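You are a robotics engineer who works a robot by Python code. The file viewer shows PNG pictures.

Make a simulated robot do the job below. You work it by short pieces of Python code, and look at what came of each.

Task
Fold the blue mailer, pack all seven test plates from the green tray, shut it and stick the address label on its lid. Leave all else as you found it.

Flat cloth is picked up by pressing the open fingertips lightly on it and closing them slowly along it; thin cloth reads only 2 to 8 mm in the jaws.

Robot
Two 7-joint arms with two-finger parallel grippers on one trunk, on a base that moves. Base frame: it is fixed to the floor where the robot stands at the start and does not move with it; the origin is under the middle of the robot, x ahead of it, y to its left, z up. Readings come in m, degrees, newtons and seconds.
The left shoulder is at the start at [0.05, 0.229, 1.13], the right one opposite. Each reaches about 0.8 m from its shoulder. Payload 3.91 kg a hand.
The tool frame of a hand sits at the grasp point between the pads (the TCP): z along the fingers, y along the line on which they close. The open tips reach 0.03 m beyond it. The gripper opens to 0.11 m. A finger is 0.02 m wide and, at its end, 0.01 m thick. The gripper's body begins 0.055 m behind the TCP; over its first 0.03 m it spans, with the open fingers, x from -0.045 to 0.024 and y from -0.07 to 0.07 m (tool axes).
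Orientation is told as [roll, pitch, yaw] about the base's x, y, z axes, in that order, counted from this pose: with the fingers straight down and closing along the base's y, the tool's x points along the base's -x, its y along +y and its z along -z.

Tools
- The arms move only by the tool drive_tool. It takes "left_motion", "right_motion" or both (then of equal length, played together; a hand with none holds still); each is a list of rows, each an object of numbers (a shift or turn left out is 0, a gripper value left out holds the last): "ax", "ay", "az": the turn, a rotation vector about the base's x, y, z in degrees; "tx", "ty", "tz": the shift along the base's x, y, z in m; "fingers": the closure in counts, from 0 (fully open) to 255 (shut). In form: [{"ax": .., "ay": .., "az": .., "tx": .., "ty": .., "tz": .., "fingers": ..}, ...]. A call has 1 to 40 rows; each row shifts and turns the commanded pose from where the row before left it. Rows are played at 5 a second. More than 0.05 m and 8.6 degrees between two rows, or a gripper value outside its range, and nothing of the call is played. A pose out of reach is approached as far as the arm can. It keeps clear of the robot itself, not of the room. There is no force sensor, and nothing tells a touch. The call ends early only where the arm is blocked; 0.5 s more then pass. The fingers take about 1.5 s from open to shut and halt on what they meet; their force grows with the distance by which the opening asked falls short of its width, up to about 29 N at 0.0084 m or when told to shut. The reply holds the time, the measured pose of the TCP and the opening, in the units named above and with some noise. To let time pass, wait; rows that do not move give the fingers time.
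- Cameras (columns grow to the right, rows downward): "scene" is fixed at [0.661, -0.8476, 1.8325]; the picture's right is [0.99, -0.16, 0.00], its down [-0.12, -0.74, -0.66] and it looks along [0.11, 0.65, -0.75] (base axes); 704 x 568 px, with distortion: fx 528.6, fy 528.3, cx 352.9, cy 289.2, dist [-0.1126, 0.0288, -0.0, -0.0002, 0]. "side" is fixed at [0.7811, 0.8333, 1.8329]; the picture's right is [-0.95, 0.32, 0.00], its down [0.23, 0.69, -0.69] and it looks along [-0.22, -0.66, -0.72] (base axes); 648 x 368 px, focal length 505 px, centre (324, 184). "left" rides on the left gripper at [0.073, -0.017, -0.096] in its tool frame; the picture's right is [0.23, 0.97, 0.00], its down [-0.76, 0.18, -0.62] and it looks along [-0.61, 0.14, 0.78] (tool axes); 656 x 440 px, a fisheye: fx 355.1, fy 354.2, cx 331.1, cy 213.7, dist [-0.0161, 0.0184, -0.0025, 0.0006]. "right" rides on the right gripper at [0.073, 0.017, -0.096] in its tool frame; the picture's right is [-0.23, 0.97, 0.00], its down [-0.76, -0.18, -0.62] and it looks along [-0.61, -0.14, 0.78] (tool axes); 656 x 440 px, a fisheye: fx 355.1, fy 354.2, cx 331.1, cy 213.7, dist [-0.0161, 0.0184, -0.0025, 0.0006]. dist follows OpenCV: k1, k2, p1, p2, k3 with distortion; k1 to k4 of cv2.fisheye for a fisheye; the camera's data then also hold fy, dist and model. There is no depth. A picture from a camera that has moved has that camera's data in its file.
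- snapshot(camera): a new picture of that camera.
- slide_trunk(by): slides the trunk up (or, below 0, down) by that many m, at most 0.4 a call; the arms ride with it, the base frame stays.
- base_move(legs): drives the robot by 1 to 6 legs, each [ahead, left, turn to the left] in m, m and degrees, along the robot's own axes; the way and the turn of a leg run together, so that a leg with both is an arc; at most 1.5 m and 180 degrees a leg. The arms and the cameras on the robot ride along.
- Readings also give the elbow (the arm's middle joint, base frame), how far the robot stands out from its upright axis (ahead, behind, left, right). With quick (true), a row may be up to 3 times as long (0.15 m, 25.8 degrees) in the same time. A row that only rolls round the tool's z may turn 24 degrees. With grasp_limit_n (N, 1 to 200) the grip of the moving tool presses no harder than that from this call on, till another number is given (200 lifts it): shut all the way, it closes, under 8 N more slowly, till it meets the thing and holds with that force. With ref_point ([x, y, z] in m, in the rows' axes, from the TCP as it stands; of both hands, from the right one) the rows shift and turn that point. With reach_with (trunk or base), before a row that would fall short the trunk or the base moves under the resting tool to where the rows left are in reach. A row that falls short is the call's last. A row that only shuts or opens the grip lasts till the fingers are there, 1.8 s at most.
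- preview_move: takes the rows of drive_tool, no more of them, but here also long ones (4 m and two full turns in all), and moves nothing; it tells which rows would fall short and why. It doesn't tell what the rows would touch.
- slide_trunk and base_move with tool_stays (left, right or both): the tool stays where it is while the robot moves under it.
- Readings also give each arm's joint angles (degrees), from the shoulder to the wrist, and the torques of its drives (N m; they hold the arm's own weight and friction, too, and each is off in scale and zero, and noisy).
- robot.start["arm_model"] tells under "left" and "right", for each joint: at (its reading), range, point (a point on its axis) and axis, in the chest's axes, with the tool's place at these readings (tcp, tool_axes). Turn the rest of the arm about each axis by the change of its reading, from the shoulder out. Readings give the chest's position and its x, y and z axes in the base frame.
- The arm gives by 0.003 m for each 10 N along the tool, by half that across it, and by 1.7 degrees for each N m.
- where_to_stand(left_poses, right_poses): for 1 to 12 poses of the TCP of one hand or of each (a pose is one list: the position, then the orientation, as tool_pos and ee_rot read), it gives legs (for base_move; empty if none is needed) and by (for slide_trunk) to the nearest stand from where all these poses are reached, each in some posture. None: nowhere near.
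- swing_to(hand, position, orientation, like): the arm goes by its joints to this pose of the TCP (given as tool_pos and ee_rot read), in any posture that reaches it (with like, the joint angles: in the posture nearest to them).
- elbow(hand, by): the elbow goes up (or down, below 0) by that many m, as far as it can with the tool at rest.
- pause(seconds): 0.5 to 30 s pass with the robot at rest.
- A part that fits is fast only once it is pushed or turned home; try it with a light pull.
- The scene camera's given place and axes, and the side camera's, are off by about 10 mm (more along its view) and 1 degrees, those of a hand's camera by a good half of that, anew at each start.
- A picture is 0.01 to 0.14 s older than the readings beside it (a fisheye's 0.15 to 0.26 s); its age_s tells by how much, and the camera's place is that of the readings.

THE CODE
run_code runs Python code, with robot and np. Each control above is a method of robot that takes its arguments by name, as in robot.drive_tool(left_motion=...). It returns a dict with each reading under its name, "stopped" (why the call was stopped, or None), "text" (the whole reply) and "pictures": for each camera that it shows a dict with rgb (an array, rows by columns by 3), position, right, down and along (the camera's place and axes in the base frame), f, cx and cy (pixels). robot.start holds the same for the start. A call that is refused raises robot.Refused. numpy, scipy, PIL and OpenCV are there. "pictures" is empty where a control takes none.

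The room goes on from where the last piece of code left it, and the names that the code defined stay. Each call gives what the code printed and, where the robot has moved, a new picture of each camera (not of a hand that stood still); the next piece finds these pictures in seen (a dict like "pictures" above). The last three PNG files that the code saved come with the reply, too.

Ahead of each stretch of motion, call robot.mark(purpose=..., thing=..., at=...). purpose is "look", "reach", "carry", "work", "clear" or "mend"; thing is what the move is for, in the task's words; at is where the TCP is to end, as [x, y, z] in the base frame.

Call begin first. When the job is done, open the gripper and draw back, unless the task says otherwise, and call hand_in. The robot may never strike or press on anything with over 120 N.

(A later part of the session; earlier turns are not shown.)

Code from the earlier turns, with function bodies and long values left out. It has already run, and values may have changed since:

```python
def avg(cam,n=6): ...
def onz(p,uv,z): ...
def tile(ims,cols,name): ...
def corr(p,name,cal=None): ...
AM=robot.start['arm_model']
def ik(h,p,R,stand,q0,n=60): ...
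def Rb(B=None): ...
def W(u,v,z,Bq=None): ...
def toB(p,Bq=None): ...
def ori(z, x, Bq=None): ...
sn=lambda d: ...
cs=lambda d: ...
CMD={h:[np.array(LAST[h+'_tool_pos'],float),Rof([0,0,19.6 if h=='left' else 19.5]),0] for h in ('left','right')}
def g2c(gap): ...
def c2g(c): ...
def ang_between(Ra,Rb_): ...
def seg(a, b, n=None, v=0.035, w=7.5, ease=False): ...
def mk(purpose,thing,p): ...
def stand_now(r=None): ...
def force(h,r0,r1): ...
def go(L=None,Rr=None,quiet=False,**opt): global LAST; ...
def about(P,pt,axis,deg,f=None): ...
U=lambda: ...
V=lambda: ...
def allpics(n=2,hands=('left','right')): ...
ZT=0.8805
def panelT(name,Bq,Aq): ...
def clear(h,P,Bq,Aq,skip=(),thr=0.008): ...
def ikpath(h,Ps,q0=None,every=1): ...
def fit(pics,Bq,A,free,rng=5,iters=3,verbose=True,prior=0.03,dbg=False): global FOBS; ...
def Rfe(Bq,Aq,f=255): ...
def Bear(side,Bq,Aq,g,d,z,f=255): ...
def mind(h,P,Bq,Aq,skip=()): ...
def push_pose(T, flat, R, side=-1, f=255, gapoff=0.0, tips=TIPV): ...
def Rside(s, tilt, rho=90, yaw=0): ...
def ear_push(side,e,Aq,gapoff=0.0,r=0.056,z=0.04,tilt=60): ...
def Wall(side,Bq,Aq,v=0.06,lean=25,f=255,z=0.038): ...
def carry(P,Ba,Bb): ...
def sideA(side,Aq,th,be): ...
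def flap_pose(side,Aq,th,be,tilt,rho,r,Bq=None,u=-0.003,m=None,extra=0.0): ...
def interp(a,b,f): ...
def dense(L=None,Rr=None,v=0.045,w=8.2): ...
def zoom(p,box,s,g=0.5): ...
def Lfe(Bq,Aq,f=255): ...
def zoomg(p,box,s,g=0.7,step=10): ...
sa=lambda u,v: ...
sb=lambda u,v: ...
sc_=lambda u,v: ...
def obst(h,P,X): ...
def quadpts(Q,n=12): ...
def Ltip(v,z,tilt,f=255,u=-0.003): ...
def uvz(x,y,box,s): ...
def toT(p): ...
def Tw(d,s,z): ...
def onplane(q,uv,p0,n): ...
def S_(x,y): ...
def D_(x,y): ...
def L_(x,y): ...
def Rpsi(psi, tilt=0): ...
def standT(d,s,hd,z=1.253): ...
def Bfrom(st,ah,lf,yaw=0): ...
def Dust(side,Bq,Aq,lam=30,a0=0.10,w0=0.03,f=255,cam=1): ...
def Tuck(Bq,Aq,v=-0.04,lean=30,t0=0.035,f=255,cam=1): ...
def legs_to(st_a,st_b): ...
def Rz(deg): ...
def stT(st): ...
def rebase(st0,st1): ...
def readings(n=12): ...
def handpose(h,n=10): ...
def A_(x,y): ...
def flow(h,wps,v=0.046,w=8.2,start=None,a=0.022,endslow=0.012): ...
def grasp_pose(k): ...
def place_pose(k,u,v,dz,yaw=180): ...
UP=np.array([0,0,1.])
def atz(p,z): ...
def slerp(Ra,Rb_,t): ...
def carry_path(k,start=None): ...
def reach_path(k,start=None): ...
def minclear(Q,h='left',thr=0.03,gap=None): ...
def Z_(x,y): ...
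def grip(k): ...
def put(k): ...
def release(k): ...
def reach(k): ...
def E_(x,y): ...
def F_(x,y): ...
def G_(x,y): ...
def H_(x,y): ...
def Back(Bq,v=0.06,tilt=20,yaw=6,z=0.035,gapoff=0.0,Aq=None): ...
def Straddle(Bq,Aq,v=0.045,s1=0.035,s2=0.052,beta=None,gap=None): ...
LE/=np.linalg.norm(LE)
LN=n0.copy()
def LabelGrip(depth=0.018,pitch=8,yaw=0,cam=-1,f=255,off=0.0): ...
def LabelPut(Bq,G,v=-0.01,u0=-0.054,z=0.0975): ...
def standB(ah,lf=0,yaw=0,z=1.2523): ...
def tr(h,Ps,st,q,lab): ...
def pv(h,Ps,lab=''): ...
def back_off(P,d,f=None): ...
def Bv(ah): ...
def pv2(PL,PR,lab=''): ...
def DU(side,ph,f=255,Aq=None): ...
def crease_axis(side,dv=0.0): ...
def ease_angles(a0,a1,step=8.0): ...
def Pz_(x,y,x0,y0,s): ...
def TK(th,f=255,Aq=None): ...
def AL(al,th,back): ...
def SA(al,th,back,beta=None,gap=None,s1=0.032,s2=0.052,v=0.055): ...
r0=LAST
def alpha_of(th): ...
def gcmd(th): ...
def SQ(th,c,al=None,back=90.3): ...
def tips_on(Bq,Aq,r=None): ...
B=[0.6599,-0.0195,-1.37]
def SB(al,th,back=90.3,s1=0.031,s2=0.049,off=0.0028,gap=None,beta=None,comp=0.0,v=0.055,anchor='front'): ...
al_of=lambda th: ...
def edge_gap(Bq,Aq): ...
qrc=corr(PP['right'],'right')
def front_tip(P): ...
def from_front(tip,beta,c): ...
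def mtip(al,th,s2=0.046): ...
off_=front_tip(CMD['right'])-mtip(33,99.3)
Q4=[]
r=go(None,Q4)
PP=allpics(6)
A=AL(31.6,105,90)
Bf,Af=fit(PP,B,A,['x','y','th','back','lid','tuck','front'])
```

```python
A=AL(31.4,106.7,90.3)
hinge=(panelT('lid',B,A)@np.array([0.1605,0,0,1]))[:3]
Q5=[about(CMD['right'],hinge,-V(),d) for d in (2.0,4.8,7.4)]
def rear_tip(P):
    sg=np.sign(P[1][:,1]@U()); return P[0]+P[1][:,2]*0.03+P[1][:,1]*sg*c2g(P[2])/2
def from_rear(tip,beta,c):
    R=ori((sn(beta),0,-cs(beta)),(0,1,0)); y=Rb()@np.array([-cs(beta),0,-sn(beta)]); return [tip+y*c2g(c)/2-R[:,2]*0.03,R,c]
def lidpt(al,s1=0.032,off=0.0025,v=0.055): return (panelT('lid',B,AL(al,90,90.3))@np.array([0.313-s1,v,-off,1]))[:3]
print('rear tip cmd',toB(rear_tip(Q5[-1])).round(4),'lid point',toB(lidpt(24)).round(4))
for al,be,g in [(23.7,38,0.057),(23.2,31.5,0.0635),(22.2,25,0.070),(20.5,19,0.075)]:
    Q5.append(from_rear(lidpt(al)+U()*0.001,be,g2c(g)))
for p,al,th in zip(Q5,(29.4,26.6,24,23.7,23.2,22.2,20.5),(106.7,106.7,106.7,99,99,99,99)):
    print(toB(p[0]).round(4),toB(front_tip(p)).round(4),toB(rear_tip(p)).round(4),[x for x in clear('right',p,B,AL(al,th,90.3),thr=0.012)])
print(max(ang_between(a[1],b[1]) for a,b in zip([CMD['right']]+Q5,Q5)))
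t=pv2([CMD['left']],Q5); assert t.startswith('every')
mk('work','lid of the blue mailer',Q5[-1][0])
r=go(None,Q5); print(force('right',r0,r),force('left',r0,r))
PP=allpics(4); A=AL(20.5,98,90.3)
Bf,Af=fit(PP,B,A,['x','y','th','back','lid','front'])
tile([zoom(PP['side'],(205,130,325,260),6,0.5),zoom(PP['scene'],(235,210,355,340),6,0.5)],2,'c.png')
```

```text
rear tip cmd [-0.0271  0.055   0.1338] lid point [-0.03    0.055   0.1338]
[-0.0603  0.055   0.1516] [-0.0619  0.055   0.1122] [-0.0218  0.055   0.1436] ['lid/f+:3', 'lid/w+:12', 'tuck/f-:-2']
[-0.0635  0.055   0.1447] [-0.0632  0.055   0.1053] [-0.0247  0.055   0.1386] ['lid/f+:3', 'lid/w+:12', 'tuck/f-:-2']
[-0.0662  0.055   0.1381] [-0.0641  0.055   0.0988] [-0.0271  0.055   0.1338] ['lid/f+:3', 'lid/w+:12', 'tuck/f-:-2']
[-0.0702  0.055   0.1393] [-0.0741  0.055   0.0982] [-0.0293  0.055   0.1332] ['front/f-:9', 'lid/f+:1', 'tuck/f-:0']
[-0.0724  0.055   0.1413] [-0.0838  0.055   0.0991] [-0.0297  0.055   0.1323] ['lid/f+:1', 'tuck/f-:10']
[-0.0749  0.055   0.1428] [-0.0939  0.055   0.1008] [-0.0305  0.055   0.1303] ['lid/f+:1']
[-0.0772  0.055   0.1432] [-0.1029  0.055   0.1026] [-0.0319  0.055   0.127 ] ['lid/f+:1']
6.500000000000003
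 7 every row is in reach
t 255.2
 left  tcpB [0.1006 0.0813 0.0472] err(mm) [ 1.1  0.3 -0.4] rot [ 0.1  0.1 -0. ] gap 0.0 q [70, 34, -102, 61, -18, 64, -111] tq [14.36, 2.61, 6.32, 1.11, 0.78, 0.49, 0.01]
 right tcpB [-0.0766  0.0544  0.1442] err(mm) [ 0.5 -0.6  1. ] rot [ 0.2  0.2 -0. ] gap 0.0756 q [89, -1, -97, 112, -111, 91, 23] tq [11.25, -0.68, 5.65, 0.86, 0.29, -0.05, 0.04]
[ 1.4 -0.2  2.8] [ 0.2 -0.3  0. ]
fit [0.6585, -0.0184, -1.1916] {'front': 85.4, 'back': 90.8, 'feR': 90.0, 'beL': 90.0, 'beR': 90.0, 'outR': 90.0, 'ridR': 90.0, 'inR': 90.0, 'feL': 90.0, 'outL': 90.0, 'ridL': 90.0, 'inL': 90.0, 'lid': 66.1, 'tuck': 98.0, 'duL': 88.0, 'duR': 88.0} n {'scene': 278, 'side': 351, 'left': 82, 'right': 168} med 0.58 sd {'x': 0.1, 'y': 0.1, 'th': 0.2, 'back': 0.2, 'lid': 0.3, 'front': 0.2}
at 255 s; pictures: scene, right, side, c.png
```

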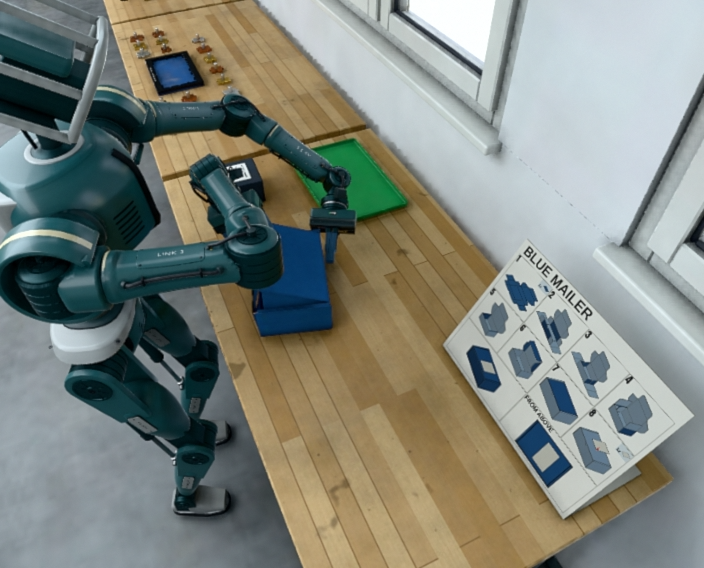

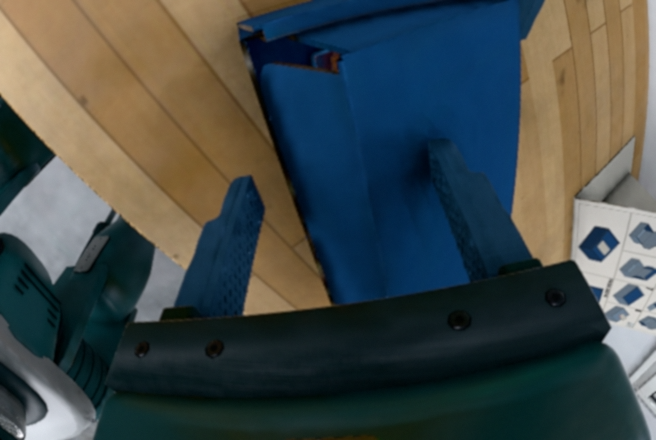

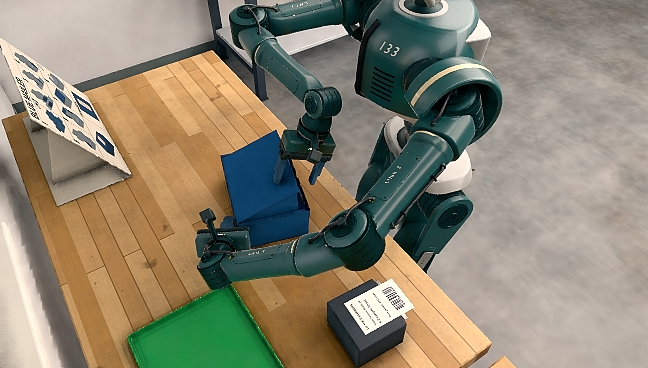

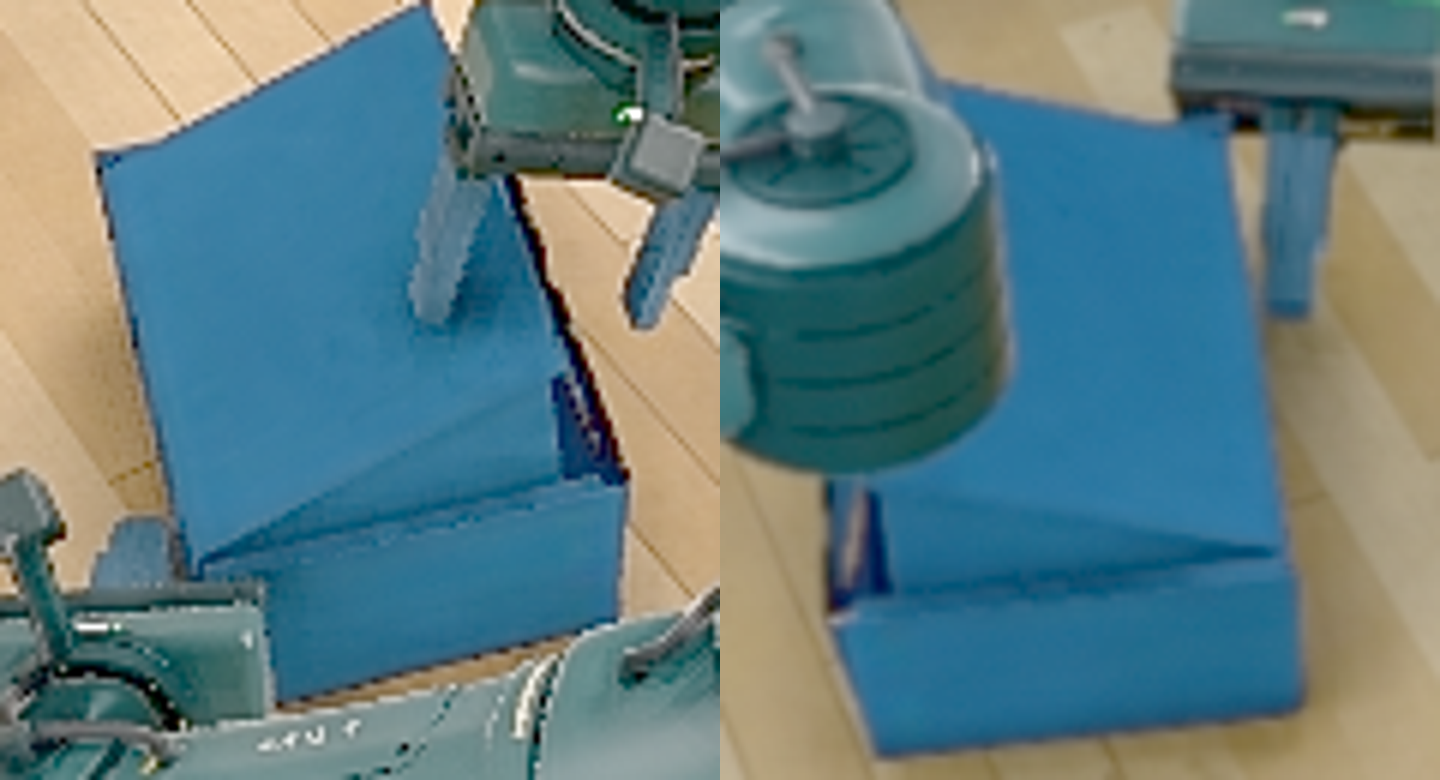

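```python
Q6=[from_rear(lidpt(al)+U()*0.001,be,g2c(0.075)) for al,be in [(18,17),(14,14),(10,11),(6,8.5),(3,6.5),(0.8,5),(-0.5,4.5)]]
for p in Q6: print(toB(front_tip(p)).round(4),toB(rear_tip(p)).round(4))
mk('work','lid of the blue mailer',Q6[-1][0])
r=go(None,Q6); print(force('right',r0,r),force('left',r0,r))
PP=allpics(4); A=AL(0,88,90.3)
Bf,Af=fit(PP,B,A,['x','y','th','back','lid','front'])
tile([zoom(PP['side'],(205,130,325,260),6,0.5),zoom(PP['scene'],(235,210,355,340),6,0.5)],2,'c.png')
zoom(PP['left'],(330,60,656,330),3.5,0.45).save('b.png')
```

```text
[-0.1055  0.055   0.1002] [-0.0338  0.055   0.1221]
[-0.1091  0.055   0.0959] [-0.0362  0.055   0.1141]
[-0.1118  0.055   0.0916] [-0.0382  0.055   0.1059]
[-0.1137  0.055   0.0865] [-0.0395  0.055   0.0976]
[-0.1147  0.055   0.0828] [-0.0401  0.055   0.0913]
[-0.1152  0.055   0.0801] [-0.0404  0.055   0.0867]
[-0.1153  0.055   0.0781] [-0.0404  0.055   0.0839]
t 256.9
 left  tcpB [0.1006 0.0814 0.0473] err(mm) [ 1.1  0.4 -0.3] rot [ 0.1  0.1 -0. ] gap 0.0 q [70, 34, -102, 61, -18, 64, -111] tq [14.32, 2.56, 6.32, 1.09, 0.79, 0.49, 0.0]
 right tcpB [-0.0803  0.0549  0.1116] err(mm) [-0.1 -0.1  0.7] rot [-0.3  0.2  0.2] gap 0.0753 q [83, 1, -96, 104, -102, 87, 13] tq [11.77, -1.26, 5.44, 0.34, 0.06, 0.09, -0.08]
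[ 0.8 -0.3  3.6] [ 0.2 -0.2  0.1]
fit [0.6589, -0.0186, -1.2614] {'front': 85.7, 'back': 89.8, 'feR': 90.0, 'beL': 90.0, 'beR': 90.0, 'outR': 90.0, 'ridR': 90.0, 'inR': 90.0, 'feL': 90.0, 'outL': 90.0, 'ridL': 90.0, 'inL': 90.0, 'lid': 88.7, 'tuck': 88.0, 'duL': 88.0, 'duR': 88.0} n {'scene': 293, 'side': 346, 'left': 105, 'right': 97} med 0.56 sd {'x': 0.2, 'y': 0.1, 'th': 0.2, 'back': 0.2, 'lid': 0.2, 'front': 0.2}
at 257 s; pictures: scene, right, side, c.png, b.png
```

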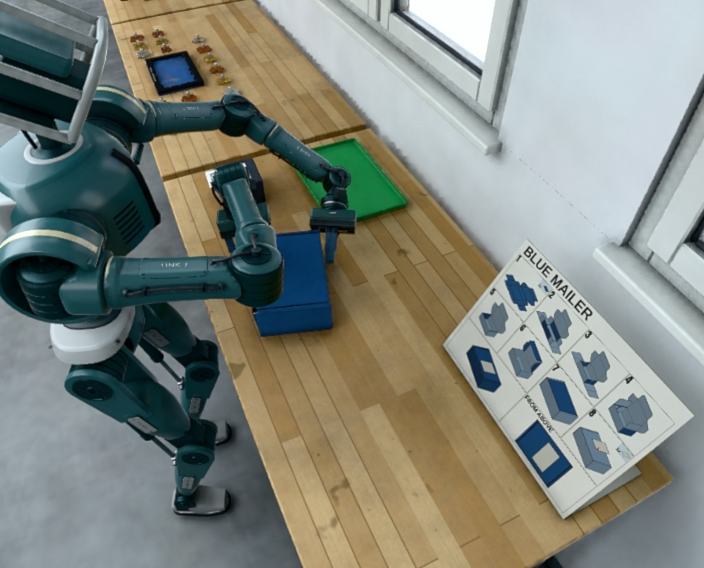

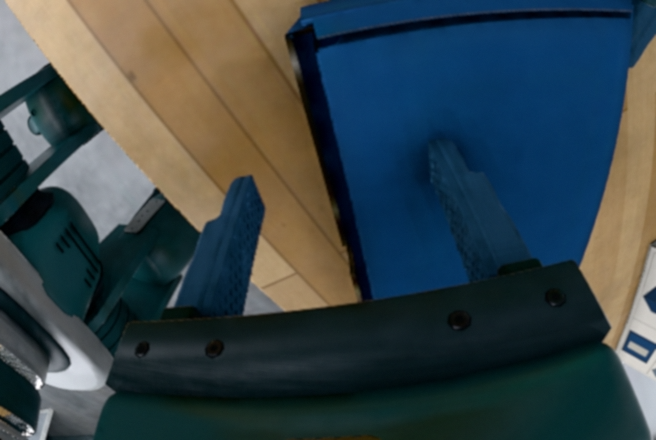

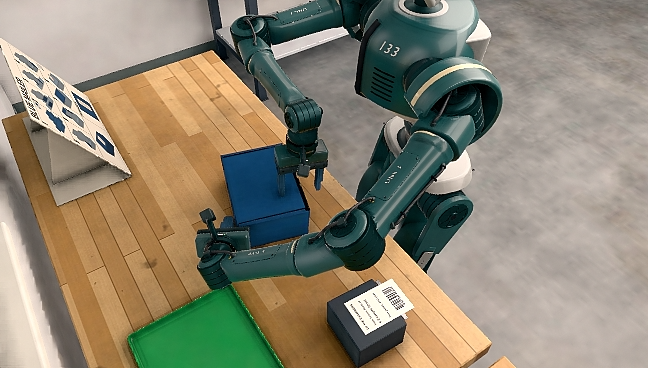

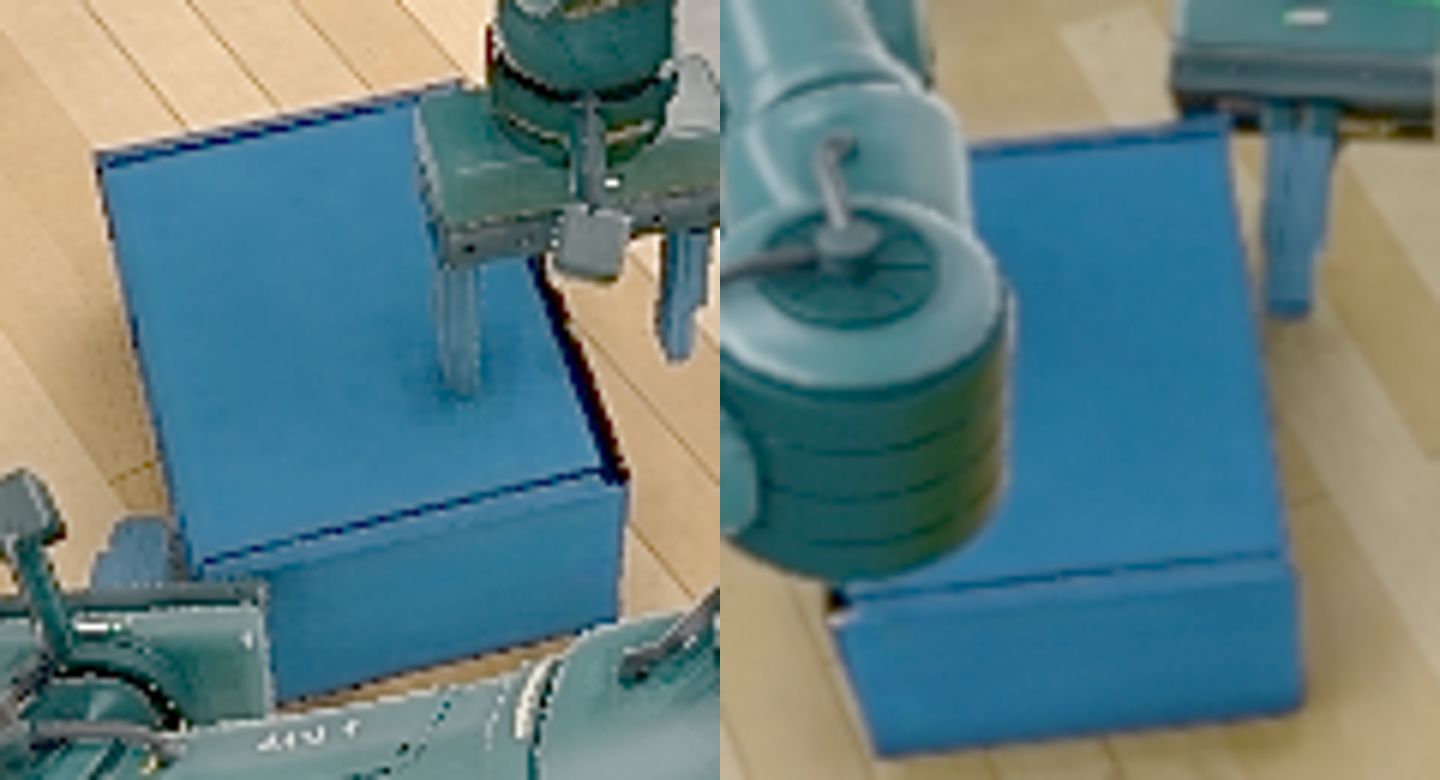

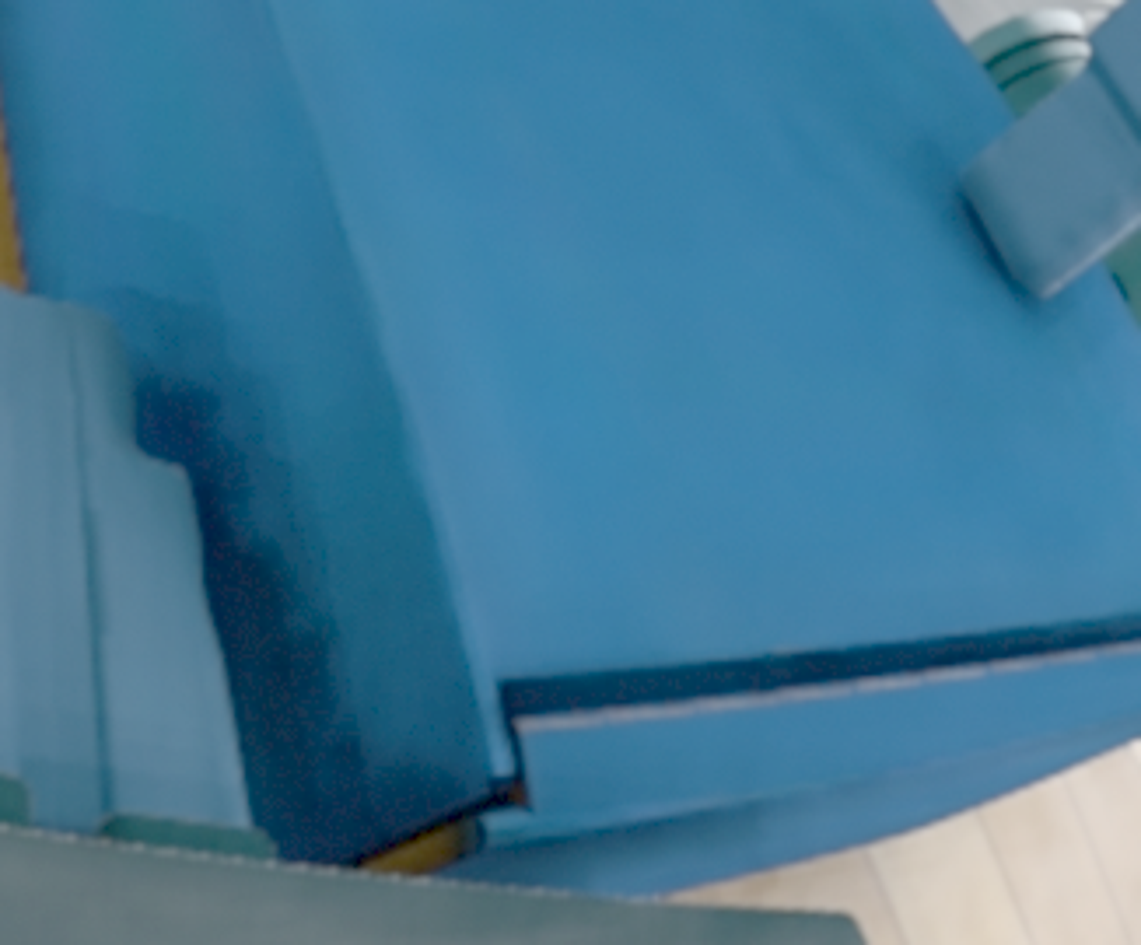

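```python
Pc=CMD['right']
Q7=[[Pc[0]-UP*0.002,Pc[1],Pc[2]],[Pc[0]-UP*0.004,Pc[1],Pc[2]]]
mk('work','lid of the blue mailer',Q7[-1][0])
r=go(None,Q7); print(force('right',r0,r))
Lz1=avg('left',4); Rz1=avg('right',4)
zoom(Lz1,(430,160,656,330),5,0.45).save('b.png')
```

```text
t 257.6
 left  tcpB [0.1006 0.0813 0.0473] err(mm) [ 1.1  0.3 -0.3] rot [ 0.1  0.1 -0. ] gap 0.0 q [70, 34, -102, 61, -18, 64, -111] tq [14.36, 2.54, 6.29, 1.14, 0.78, 0.48, 0.01]
 right tcpB [-0.0818  0.0541  0.1073] err(mm) [-1.6 -0.9  0.4] rot [-0.3  0.4  0.3] gap 0.0753 q [82, 1, -96, 104, -103, 87, 13] tq [11.89, -1.25, 5.47, 0.6, 0.02, 0.01, -0.01]
[ 0.8 -0.6  3.5]
at 258 s; pictures: scene, right, side, b.png
```

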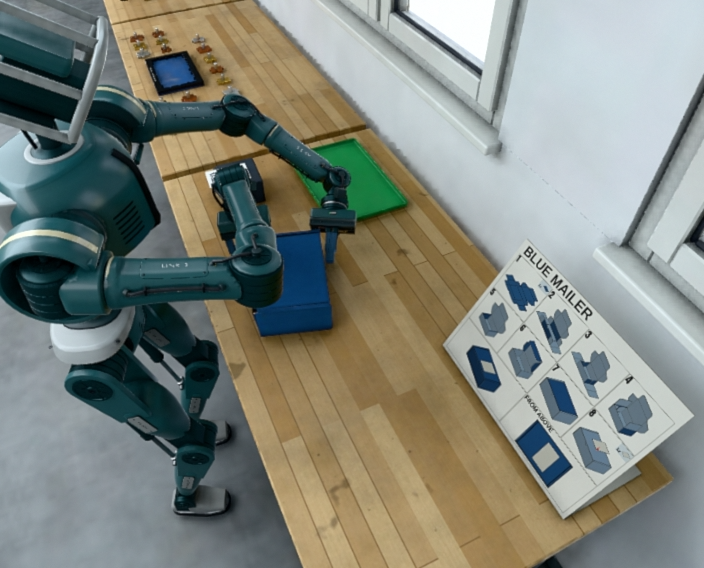

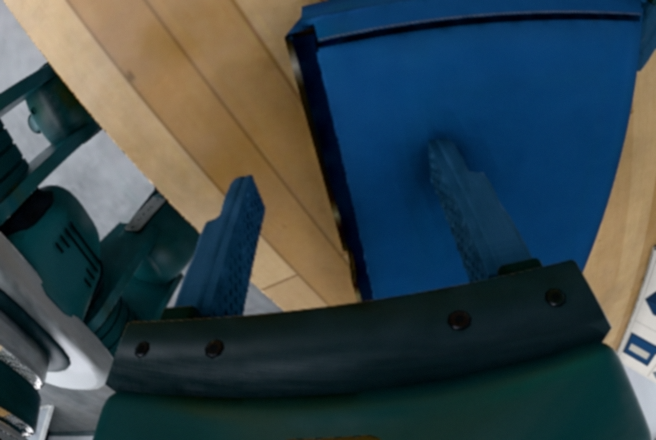

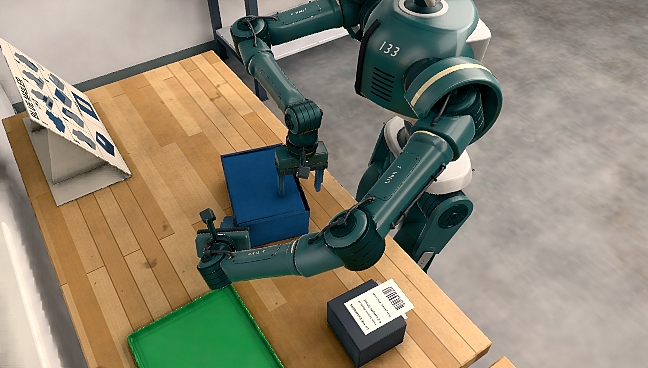

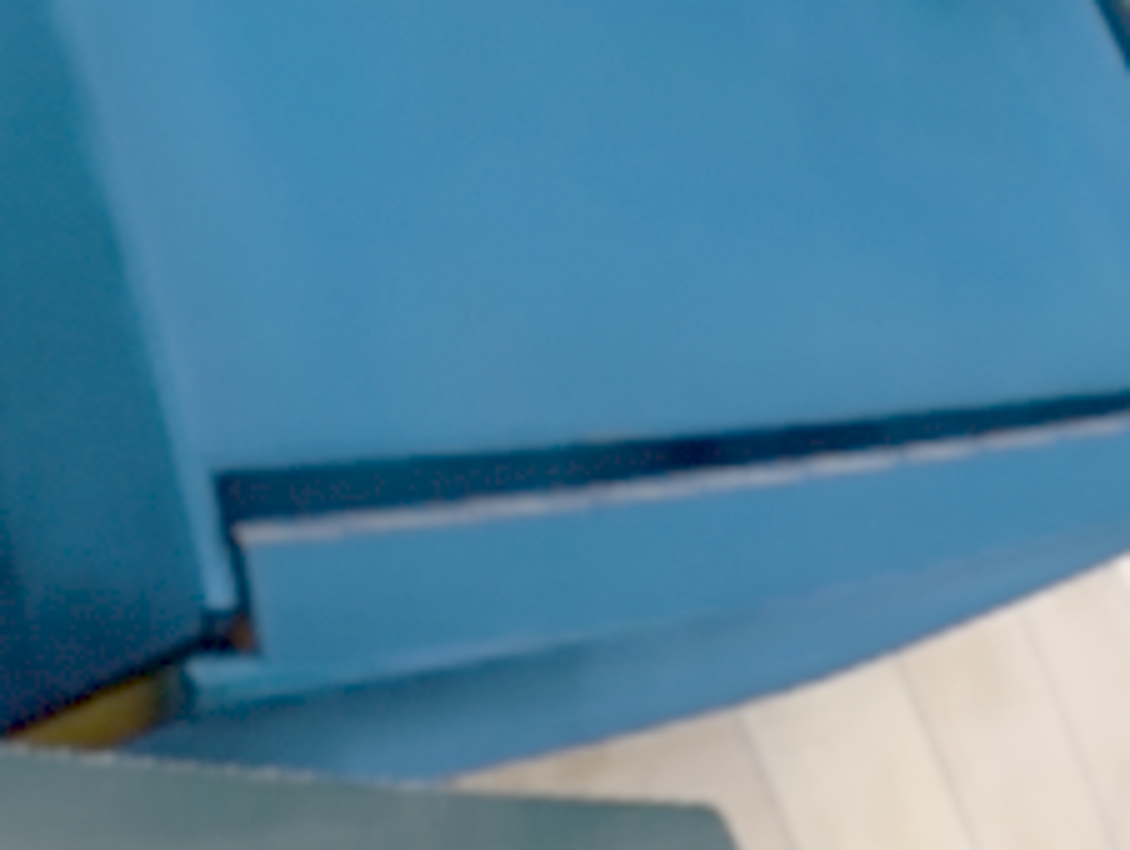

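```python
Pc=CMD['right']
Q8=[[Pc[0]+UP*z,Pc[1],Pc[2]] for z in (0.004,0.012,0.024,0.032)]
mk('clear','lid of the blue mailer',Q8[-1][0])
r=go(None,Q8); print(force('right',r0,r))
PP=allpics(4)
Bf,Af=fit(PP,B,A,['x','y','th','back','lid','front'])
tile([zoom(Lz1,(430,160,656,330),3.6,0.45),zoom(PP['left'],(430,160,656,330),3.6,0.45)],2,'b.png')
tile([zoom(PP['side'],(205,130,325,260),6,0.5),zoom(PP['scene'],(235,210,355,340),6,0.5)],2,'c.png')
```

```text
t 258.9
 left  tcpB [0.1006 0.0813 0.0472] err(mm) [ 1.1  0.3 -0.4] rot [ 0.1  0.1 -0. ] gap 0.0 q [70, 34, -102, 61, -18, 64, -111] tq [14.33, 2.69, 6.33, 1.16, 0.78, 0.48, 0.01]
 right tcpB [-0.082   0.0548  0.1381] err(mm) [-1.8 -0.2 -0.8] rot [-0.3  0.3  0.2] gap 0.0753 q [85, 2, -93, 105, -99, 90, 13] tq [13.26, -0.36, 6.09, 0.32, -0.02, 0.15, 0.03]
[0.2 0.2 0.9]
fit [0.6589, -0.0186, -1.2314] {'front': 85.5, 'back': 90.1, 'feR': 90.0, 'beL': 90.0, 'beR': 90.0, 'outR': 90.0, 'ridR': 90.0, 'inR': 90.0, 'feL': 90.0, 'outL': 90.0, 'ridL': 90.0, 'inL': 90.0, 'lid': 90.1, 'tuck': 88.0, 'duL': 88.0, 'duR': 88.0} n {'scene': 283, 'side': 319, 'left': 123, 'right': 120} med 0.55 sd {'x': 0.2, 'y': 0.1, 'th': 0.2, 'back': 0.2, 'lid': 0.2, 'front': 0.2}
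at 259 s; pictures: scene, right, side, b.png, c.png
```

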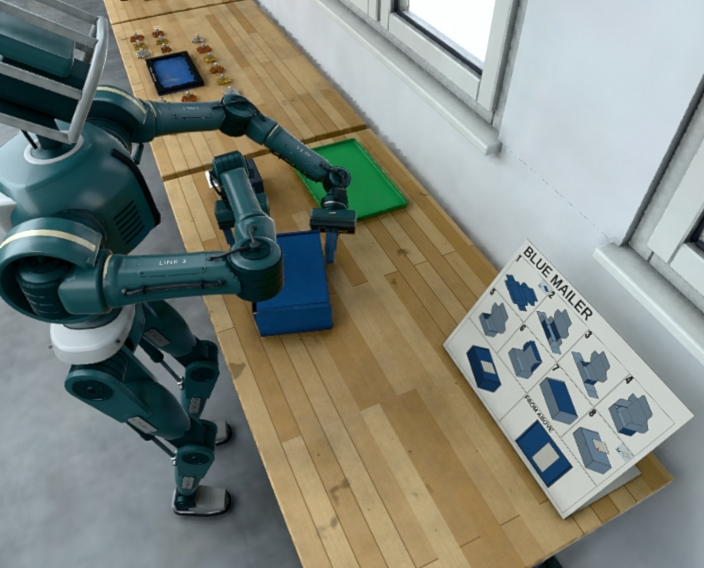

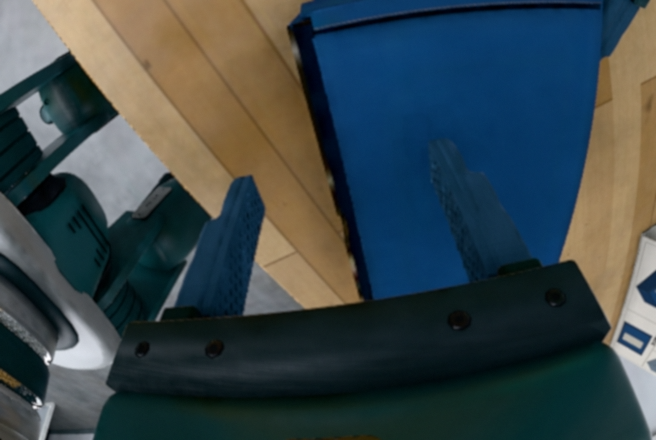

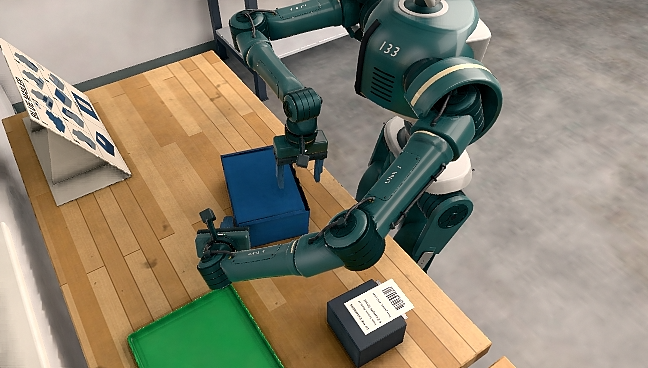

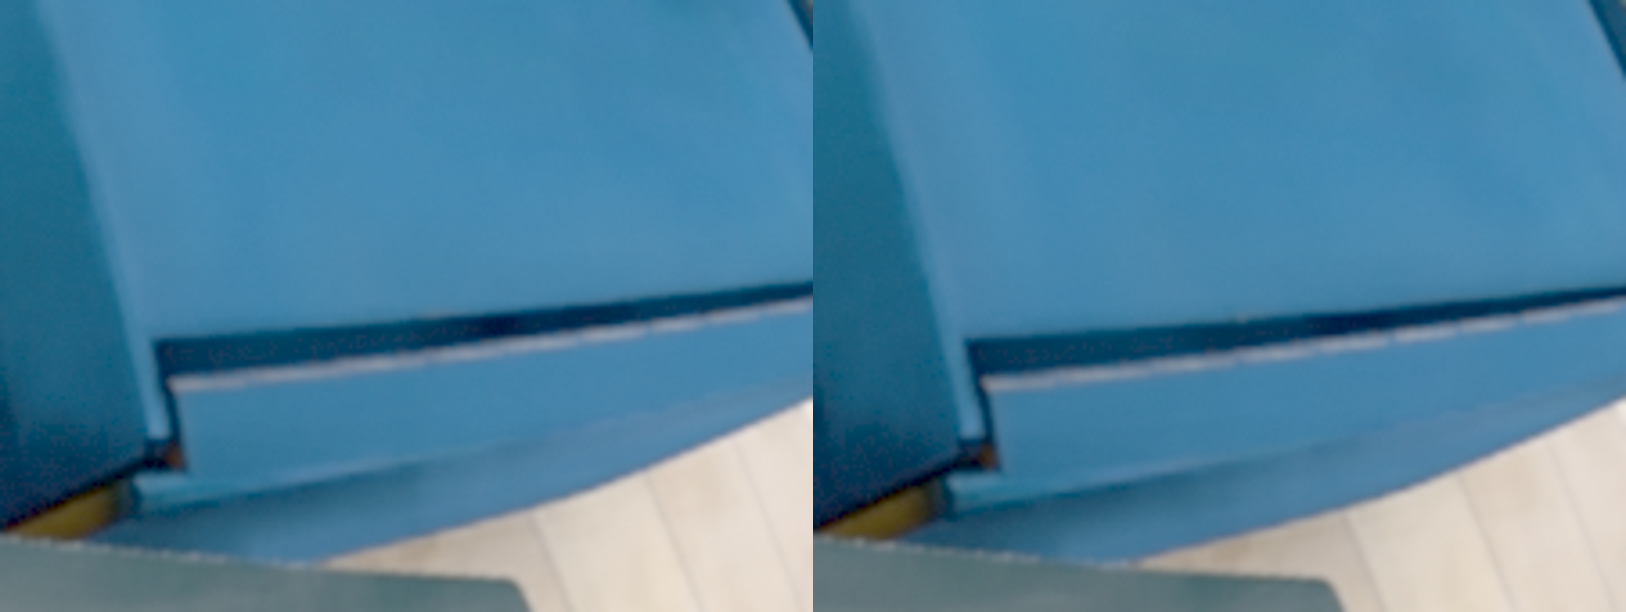

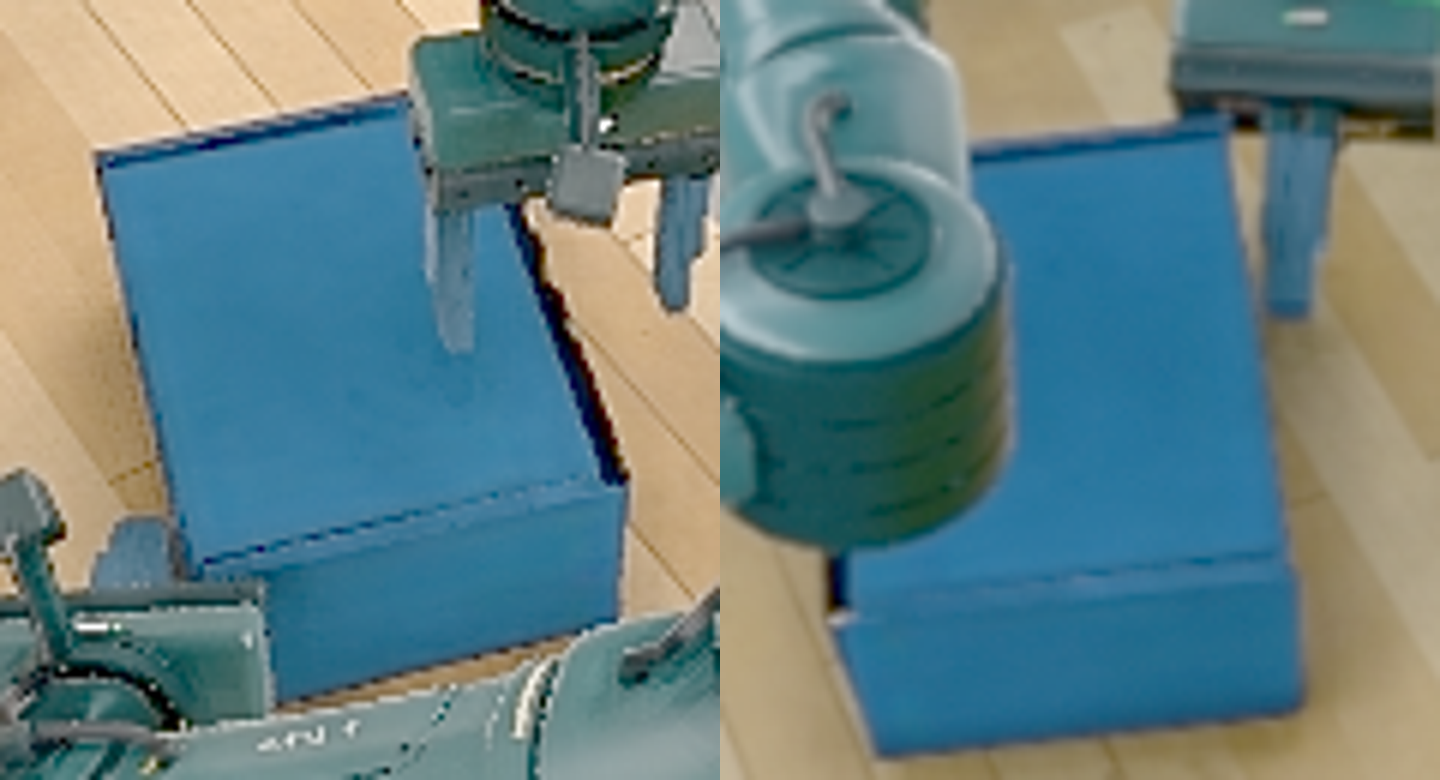

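```python
B=[0.6591,-0.0188,-1.27]; A=AL(-0.8,86,90.1); A['front']=85.6
LT=np.cross(UP,LE)
def LG(pitch,yaw,cam,depth=0.014,off=0.0,f=255):
    # end plane of the label tipped by pitch about its cross axis; fingers in that plane, turned by yaw
    d=LE*cs(pitch)-UP*sn(pitch); n=UP*cs(pitch)+LE*sn(pitch); z=d*cs(yaw)+LT*sn(yaw); x=np.cross(n,z)*cam
    R=np.stack([x,np.cross(z,x),z],1); return [LN+LE*depth+LT*off-z*0.03,R,f]
def toLid(G,v=-0.005,u0=-0.054,z=0.097):
    M=Rz(B[2]-np.degrees(np.arctan2(LE[1],LE[0]))); return [W(u0,v,z)+M@(G[0]-LN),M@G[1],G[2]]
rng_=np.random.default_rng(0); RG=np.array(AM['left']['range'])
def best_ik(h,P,st,n=10):
    out=[]
    for i in range(n):
        q0=np.array([rng_.uniform(-50,90),rng_.uniform(10,90),rng_.uniform(-90,20),120,rng_.uniform(-150,-20),rng_.uniform(-60,80),rng_.uniform(-120,120)])
        q,e,pts=ik(h,P[0],P[1],st,q0,n=50)
        if e<0.001 and q[4]<30: out.append((min(np.min(q-RG[:,0]),np.min(RG[:,1]-q)),q.round(0).astype(int).tolist(),toB(pts[3]).round(2).tolist()))
    return max(out) if out else None
for ah in (0.403,0.53):
    st=stand_now() if ah<0.41 else standB(ah)
    for pitch,yaw in ((15,0),(25,-25),(25,-45),(20,-60)):
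        for cam in (-1,1):
            G=LG(pitch,yaw,cam)
            a=best_ik('left',G,st,6); b=best_ik('left',toLid(G),st,6)
            print(ah,pitch,yaw,cam,'|',a and (round(a[0]),a[1],a[2]),'|',b and (round(b[0]),b[1],b[2]))
```

```text
0.403 15 0 -1 | None | (18, [-25, 0, -50, 126, -73, -52, 142], [-0.47, 0.19, 0.08])
0.403 15 0 1 | (9, [4, 93, -105, 135, -78, -95, 52], [-0.35, 0.52, 0.36]) | (18, [-16, 7, -56, 126, -70, -63, -33], [-0.42, 0.23, 0.07])
0.403 25 -25 -1 | (17, [35, 114, -124, 127, -108, -58, -96], [-0.42, 0.5, 0.45]) | (6, [-27, 4, -32, 138, -11, -46, 100], [-0.47, 0.22, 0.08])
0.403 25 -25 1 | (17, [-48, -6, 62, 127, -78, 67, 26], [-0.57, 0.19, 0.15]) | (6, [-6, 27, -51, 138, -25, -56, -41], [-0.36, 0.33, 0.08])
0.403 25 -45 -1 | (18, [-38, 5, 66, 113, -72, 91, -154], [-0.53, 0.25, 0.12]) | (9, [-20, 17, -21, 135, -145, 41, -98], [-0.43, 0.29, 0.08])
0.403 25 -45 1 | (31, [-21, 108, -78, 113, -118, -78, 98], [-0.31, 0.51, 0.44]) | (9, [-24, 4, -14, 135, -140, 50, 66], [-0.46, 0.22, 0.08])
0.403 20 -60 -1 | (29, [-14, 102, -77, 100, -135, -82, -72], [-0.33, 0.51, 0.41]) | (18, [4, 49, -46, 126, -117, 11, -101], [-0.32, 0.43, 0.15])
0.403 20 -60 1 | (31, [-25, 103, -68, 100, -133, -84, 106], [-0.32, 0.51, 0.41]) | (18, [-18, 15, -13, 126, -108, 48, 49], [-0.42, 0.29, 0.07])
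0.53 15 0 -1 | (10, [-41, -6, 28, 134, -137, 23, -121], [-0.67, 0.2, 0.13]) | (15, [73, 9, -117, 108, -6, -100, -154], [-0.19, 0.26, 0.27])
0.53 15 0 1 | (10, [-39, -9, 30, 134, -133, 25, 53], [-0.66, 0.19, 0.12]) | (28, [11, 5, -55, 108, -50, -67, -30], [-0.41, 0.24, 0.07])
0.53 25 -25 -1 | (17, [-35, 7, 43, 127, -102, 55, -134], [-0.64, 0.28, 0.11]) | (27, [2, 4, -31, 117, -3, -50, 108], [-0.45, 0.24, 0.06])
0.53 25 -25 1 | (17, [-33, 5, 44, 127, -102, 57, 46], [-0.63, 0.27, 0.11]) | (27, [7, 11, -37, 117, -5, -51, -60], [-0.43, 0.27, 0.07])
0.53 25 -45 -1 | (32, [40, 101, -101, 112, -130, -42, -61], [-0.51, 0.54, 0.4]) | (25, [5, 12, -24, 112, -139, 43, -98], [-0.43, 0.29, 0.07])
0.53 25 -45 1 | (32, [-29, 17, 45, 112, -80, 72, 35], [-0.61, 0.33, 0.11]) | (32, [28, 36, -57, 112, 19, -26, -47], [-0.35, 0.4, 0.15])
0.53 20 -60 -1 | (24, [-20, 96, -45, 97, -140, -62, -54], [-0.46, 0.54, 0.38]) | (42, [11, 19, -26, 102, -101, 40, -128], [-0.41, 0.32, 0.08])
0.53 20 -60 1 | (34, [-32, 33, 35, 97, -56, 73, 17], [-0.6, 0.41, 0.15]) | (42, [11, 19, -26, 102, -101, 39, 52], [-0.41, 0.32, 0.09])
at 259 s; pictures: none, as the robot has not moved
```

```python
ST2=[0.08,0.0,8.0,1.2523]; stc=stand_now()
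Mv=stT(stc)@np.linalg.inv(stT(ST2))
def virt(P): return [Mv[:3,:3]@P[0]+Mv[:3,3],Mv[:3,:3]@P[1],P[2]]
def Press(u,v=-0.005,z=0.083,tilt=20,gap=0.04,lean=0):
    R=ori((sn(tilt),sn(lean),-cs(tilt)),(1,0,0)); return [W(u,v,z+0.01*sn(tilt))-R[:,2]*0.03,R,g2c(gap)]
Rwait=[np.array([0.62,-0.27,ZT+0.2]),Rz(-20)@CMD['right'][1],CMD['right'][2]]
for cam in (-1,1):
  for pitch,yaw in ((12,0),(12,-20),(12,-35)):
    G=LG(pitch,yaw,cam); H=back_off(G,0.06); H[0]=H[0]+UP*0.09; Hv=virt(H)
    b0=back_off(CMD['left'],0.08); b0[0]=b0[0]+UP*0.02+U()*0.01
    G2=LG(30,yaw,cam); G2[0]=G2[0]+UP*0.06; G3=toLid(LG(15,yaw,cam),z=0.115); G4=toLid(LG(8,yaw,cam),z=0.097)
    Ps=[b0,interp(b0,Hv,0.33),interp(b0,Hv,0.66),Hv]+[virt(p) for p in (back_off(G,0.05),G,G2,interp(G2,G3,0.33),interp(G2,G3,0.66),G3,G4,back_off(G4,0.07))]
    pv2(Ps,[Rwait],f'cam {cam} pitch {pitch} yaw {yaw}')
    o=ikpath('left',sum([seg(a,b,n=2) for a,b in zip([CMD['left']]+Ps,Ps)],[])); print('     ',o[7],o[11],o[13],o[21])
```

```text
cam -1 pitch 12 yaw 0 12 left hand would fall short: row 4, 5, 7, 8, 9, 10, 11, 12 (row 4: joint 4 at its end (1 is at the shoulder); short by 0.047 m and 21.0 degrees; another posture of the arm reaches the last pose; with reach_with the robot looks for a place from which the rows are in reach)
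      ([22, 96, -76, 143, -163, 95, 23], np.float64(0.6215)) ([79, 71, -138, 143, -163, 88, 27], np.float64(0.5054)) ([51, 83, -81, 141, -163, 61, 1], np.float64(0.1385)) ([95, -21, -145, 90, -163, 86, 56], np.float64(0.0004))
cam -1 pitch 12 yaw -20 12 left hand would fall short: row 9, 10, 11, 12 (row 9: the arm would meet the robot's body; short by 0.056 m and 3.0 degrees; the last pose is in reach with the trunk moved by -0.3 m; with reach_with the robot looks for a place from which the rows are in reach)
      ([28, 106, -78, 139, -72, -41, -121], np.float64(0.0)) ([17, 82, -68, 120, -72, -39, -129], np.float64(0.0)) ([-3, 98, -32, 132, -19, -23, -156], np.float64(0.0)) ([76, 10, -121, 96, -25, -66, -147], np.float64(0.0))
cam -1 pitch 12 yaw -35 12 every row is in reach
      ([133, 133, -144, 125, -57, 29, -152], np.float64(0.0)) ([155, 146, -146, 114, -78, 38, -153], np.float64(0.2142)) ([108, 97, -136, 122, -35, 6, -147], np.float64(0.0)) ([73, 19, -116, 95, -43, -44, -140], np.float64(0.0))
cam 1 pitch 12 yaw 0 12 left hand would fall short: row 4, 7, 8, 9, 10 (row 4: joint 4 at its end (1 is at the shoulder); short by 0.018 m and 12.0 degrees; another posture of the arm reaches the last pose; with reach_with the robot looks for a place from which the rows are in reach)
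      ([-34, 6, 17, 143, 16, -40, -90], np.float64(0.098)) ([-27, 14, 6, 126, -3, -23, -72], np.float64(0.0)) ([-14, 31, 5, 140, 11, -66, -65], np.float64(0.0)) ([28, 1, -68, 90, -49, -63, -15], np.float64(0.0))
cam 1 pitch 12 yaw -20 12 every row is in reach
      ([2, 109, -57, 139, 108, 49, -118], np.float64(0.0)) ([7, 81, -57, 120, 108, 37, -130], np.float64(0.0)) ([-29, 115, -15, 132, 138, 33, -121], np.float64(0.0)) ([-65, 146, 43, 121, 158, 95, -133], np.float64(0.5826))
cam 1 pitch 12 yaw -35 12 every row is in reach
      ([15, 108, -65, 125, 71, 40, -81], np.float64(0.0)) ([11, 83, -59, 110, 68, 31, -88], np.float64(0.0)) ([12, 97, -47, 122, 57, 9, -54], np.float64(0.0)) ([24, 14, -52, 95, 0, -17, -58], np.float64(0.0))
at 259 s; pictures: scene, side
```

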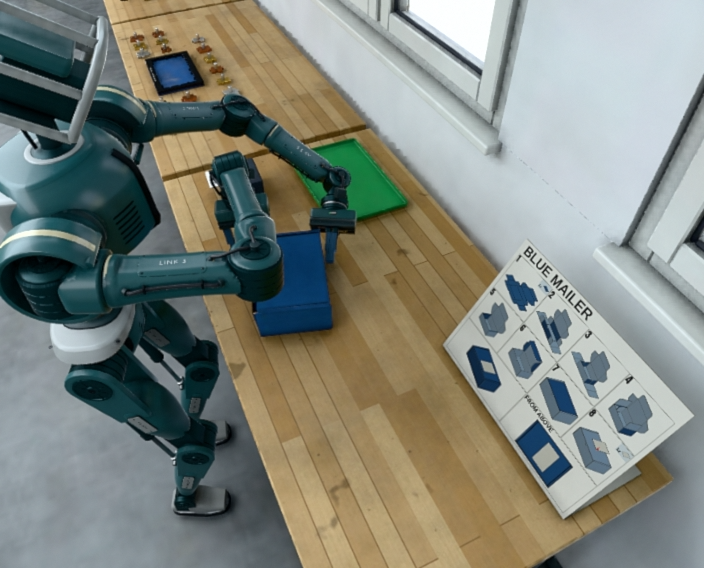

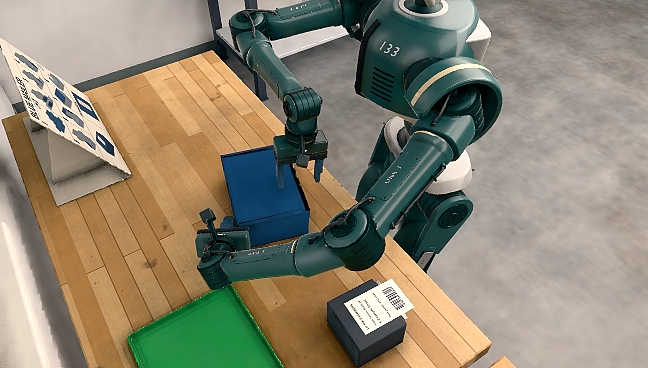

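```python
def chain(st2,pitch,yaw,cam=1,verbose=True):
    global Mv
    Mv=stT(stc)@np.linalg.inv(stT(st2))
    G=LG(pitch,yaw,cam); H=back_off(G,0.03); H[0]=H[0]+UP*0.085; Hv=virt(H)
    b0=back_off(CMD['left'],0.08); b0[0]=b0[0]+UP*0.02+U()*0.01
    G2=LG(28,yaw,cam); G2[0]=G2[0]+UP*0.055; G3=toLid(LG(15,yaw,cam),z=0.115); G4=toLid(LG(8,yaw,cam),z=0.097)
    Ps=[b0]+seg(b0,Hv,n=9)+[virt(p) for p in [back_off(G,0.045),G]+seg(G,G2,n=2)+seg(G2,G3,n=8)+[G4,back_off(G4,0.07)]]
    pv2(Ps,[Rwait],f'{np.round(st2[:3],2)} pitch {pitch} yaw {yaw}')
    o=ikpath('left',Ps); print('     ',*[o[i][0] if o[i][1]<0.002 else o[i] for i in (5,9,10,11,13,17,21,23)]); print('      hover now',toB(Hv[0]).round(3))
    q,e,pts=ik('right',*Press(0.04,tilt=30)[:2],st2,[80,10,-90,60,-90,80,0]); print('      right press',q.round(0),round(e,4))
for st2 in ([0.02,0.02,6,1.2523],[-0.02,0.02,6,1.2523],[0.0,0.08,4,1.2523]):
    for pitch,yaw in ((10,-10),(10,-25)):
        chain(st2,pitch,yaw)
```

```text
[0.02 0.02 6.  ] pitch 10 yaw -10 24 every row is in reach
      [14, 66, -43, 100, 18, 34, -92] [-20, 19, 12, 135, 22, -36, -86] [-28, 20, 8, 125, 19, -17, -86] [-18, 21, 3, 118, 14, -19, -82] [-7, 33, 3, 130, 22, -57, -69] [12, 17, -31, 118, -10, -57, -55] [36, 1, -60, 86, -27, -52, -27] [28, 8, -67, 98, -43, -55, -18]
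      hover now [0.034 0.272 0.17 ]
      right press [  85.   18.  -99.   65. -117.   63.   65.] 0.0
[0.02 0.02 6.  ] pitch 10 yaw -25 24 every row is in reach
      [27, 68, -55, 94, 9, 43, -79] [-20, 93, -21, 127, 115, 33, -126] [-18, 77, -27, 117, 96, 29, -122] [-2, 69, -37, 112, 102, 22, -129] ([93, 85, -123, 123, 163, 18, -162], np.float64(0.0177)) [93, 43, -129, 117, 159, 47, -141] ([82, 10, -117, 88, 163, 47, -147], np.float64(0.0066)) [73, 20, -115, 101, 148, 58, -151]
      hover now [0.037 0.288 0.169]
      right press [  85.   18.  -99.   65. -117.   63.   65.] 0.0
[-0.02  0.02  6.  ] pitch 10 yaw -10 24 every row is in reach
      [19, 63, -45, 96, 14, 33, -88] [-11, 22, 7, 129, 18, -37, -81] [-19, 21, 4, 120, 14, -20, -80] [-10, 22, 0, 112, 11, -20, -77] [2, 34, -3, 123, 21, -57, -67] [19, 16, -33, 110, -7, -55, -53] [43, -1, -61, 76, -25, -48, -23] [35, 7, -68, 90, -39, -53, -14]
      hover now [0.074 0.268 0.17 ]
      right press [  84.   11.  -98.   49. -113.   59.   54.] 0.0
[-0.02  0.02  6.  ] pitch 10 yaw -25 24 every row is in reach
      [30, 64, -56, 90, 6, 43, -75] [-16, 47, 6, 121, 50, -19, -87] [-19, 50, -4, 112, 48, -1, -89] [-7, 47, -12, 105, 43, -4, -86] [0, 54, -7, 116, 50, -35, -72] [20, 26, -31, 108, 19, -41, -65] [38, 3, -51, 78, -4, -29, -48] [27, 12, -52, 93, -21, -26, -38]
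      hover now [0.077 0.283 0.169]
      right press [  84.   11.  -98.   49. -113.   59.   54.] 0.0
[0.   0.08 4.  ] pitch 10 yaw -10 24 every row is in reach
      [12, 61, -40, 103, 16, 28, -93] [-17, 14, 2, 137, 4, -40, -78] [-25, 13, 0, 127, -3, -21, -74] [-16, 15, -3, 119, -5, -22, -69] [-2, 29, -7, 131, 10, -62, -61] [18, 13, -39, 113, -17, -61, -47] [45, -5, -68, 73, -27, -54, -16] [37, 1, -74, 87, -41, -61, -10]
      hover now [0.039 0.226 0.17 ]
      right press [  84.   21.  -97.   61. -115.   59.   55.] 0.0
[0.   0.08 4.  ] pitch 10 yaw -25 24 every row is in reach
      [25, 65, -53, 97, 9, 37, -80] [-20, 34, 7, 132, 36, -28, -86] [-26, 36, 0, 121, 34, -9, -88] [-15, 34, -6, 115, 29, -12, -84] [-6, 42, -2, 127, 37, -46, -69] [16, 19, -33, 113, 7, -46, -60] [39, -1, -58, 77, -16, -35, -34] [31, 9, -62, 92, -33, -36, -22]
      hover now [0.041 0.241 0.169]
      right press [  84.   21.  -97.   61. -115.   59.   55.] 0.0
at 259 s; pictures: scene, side
```

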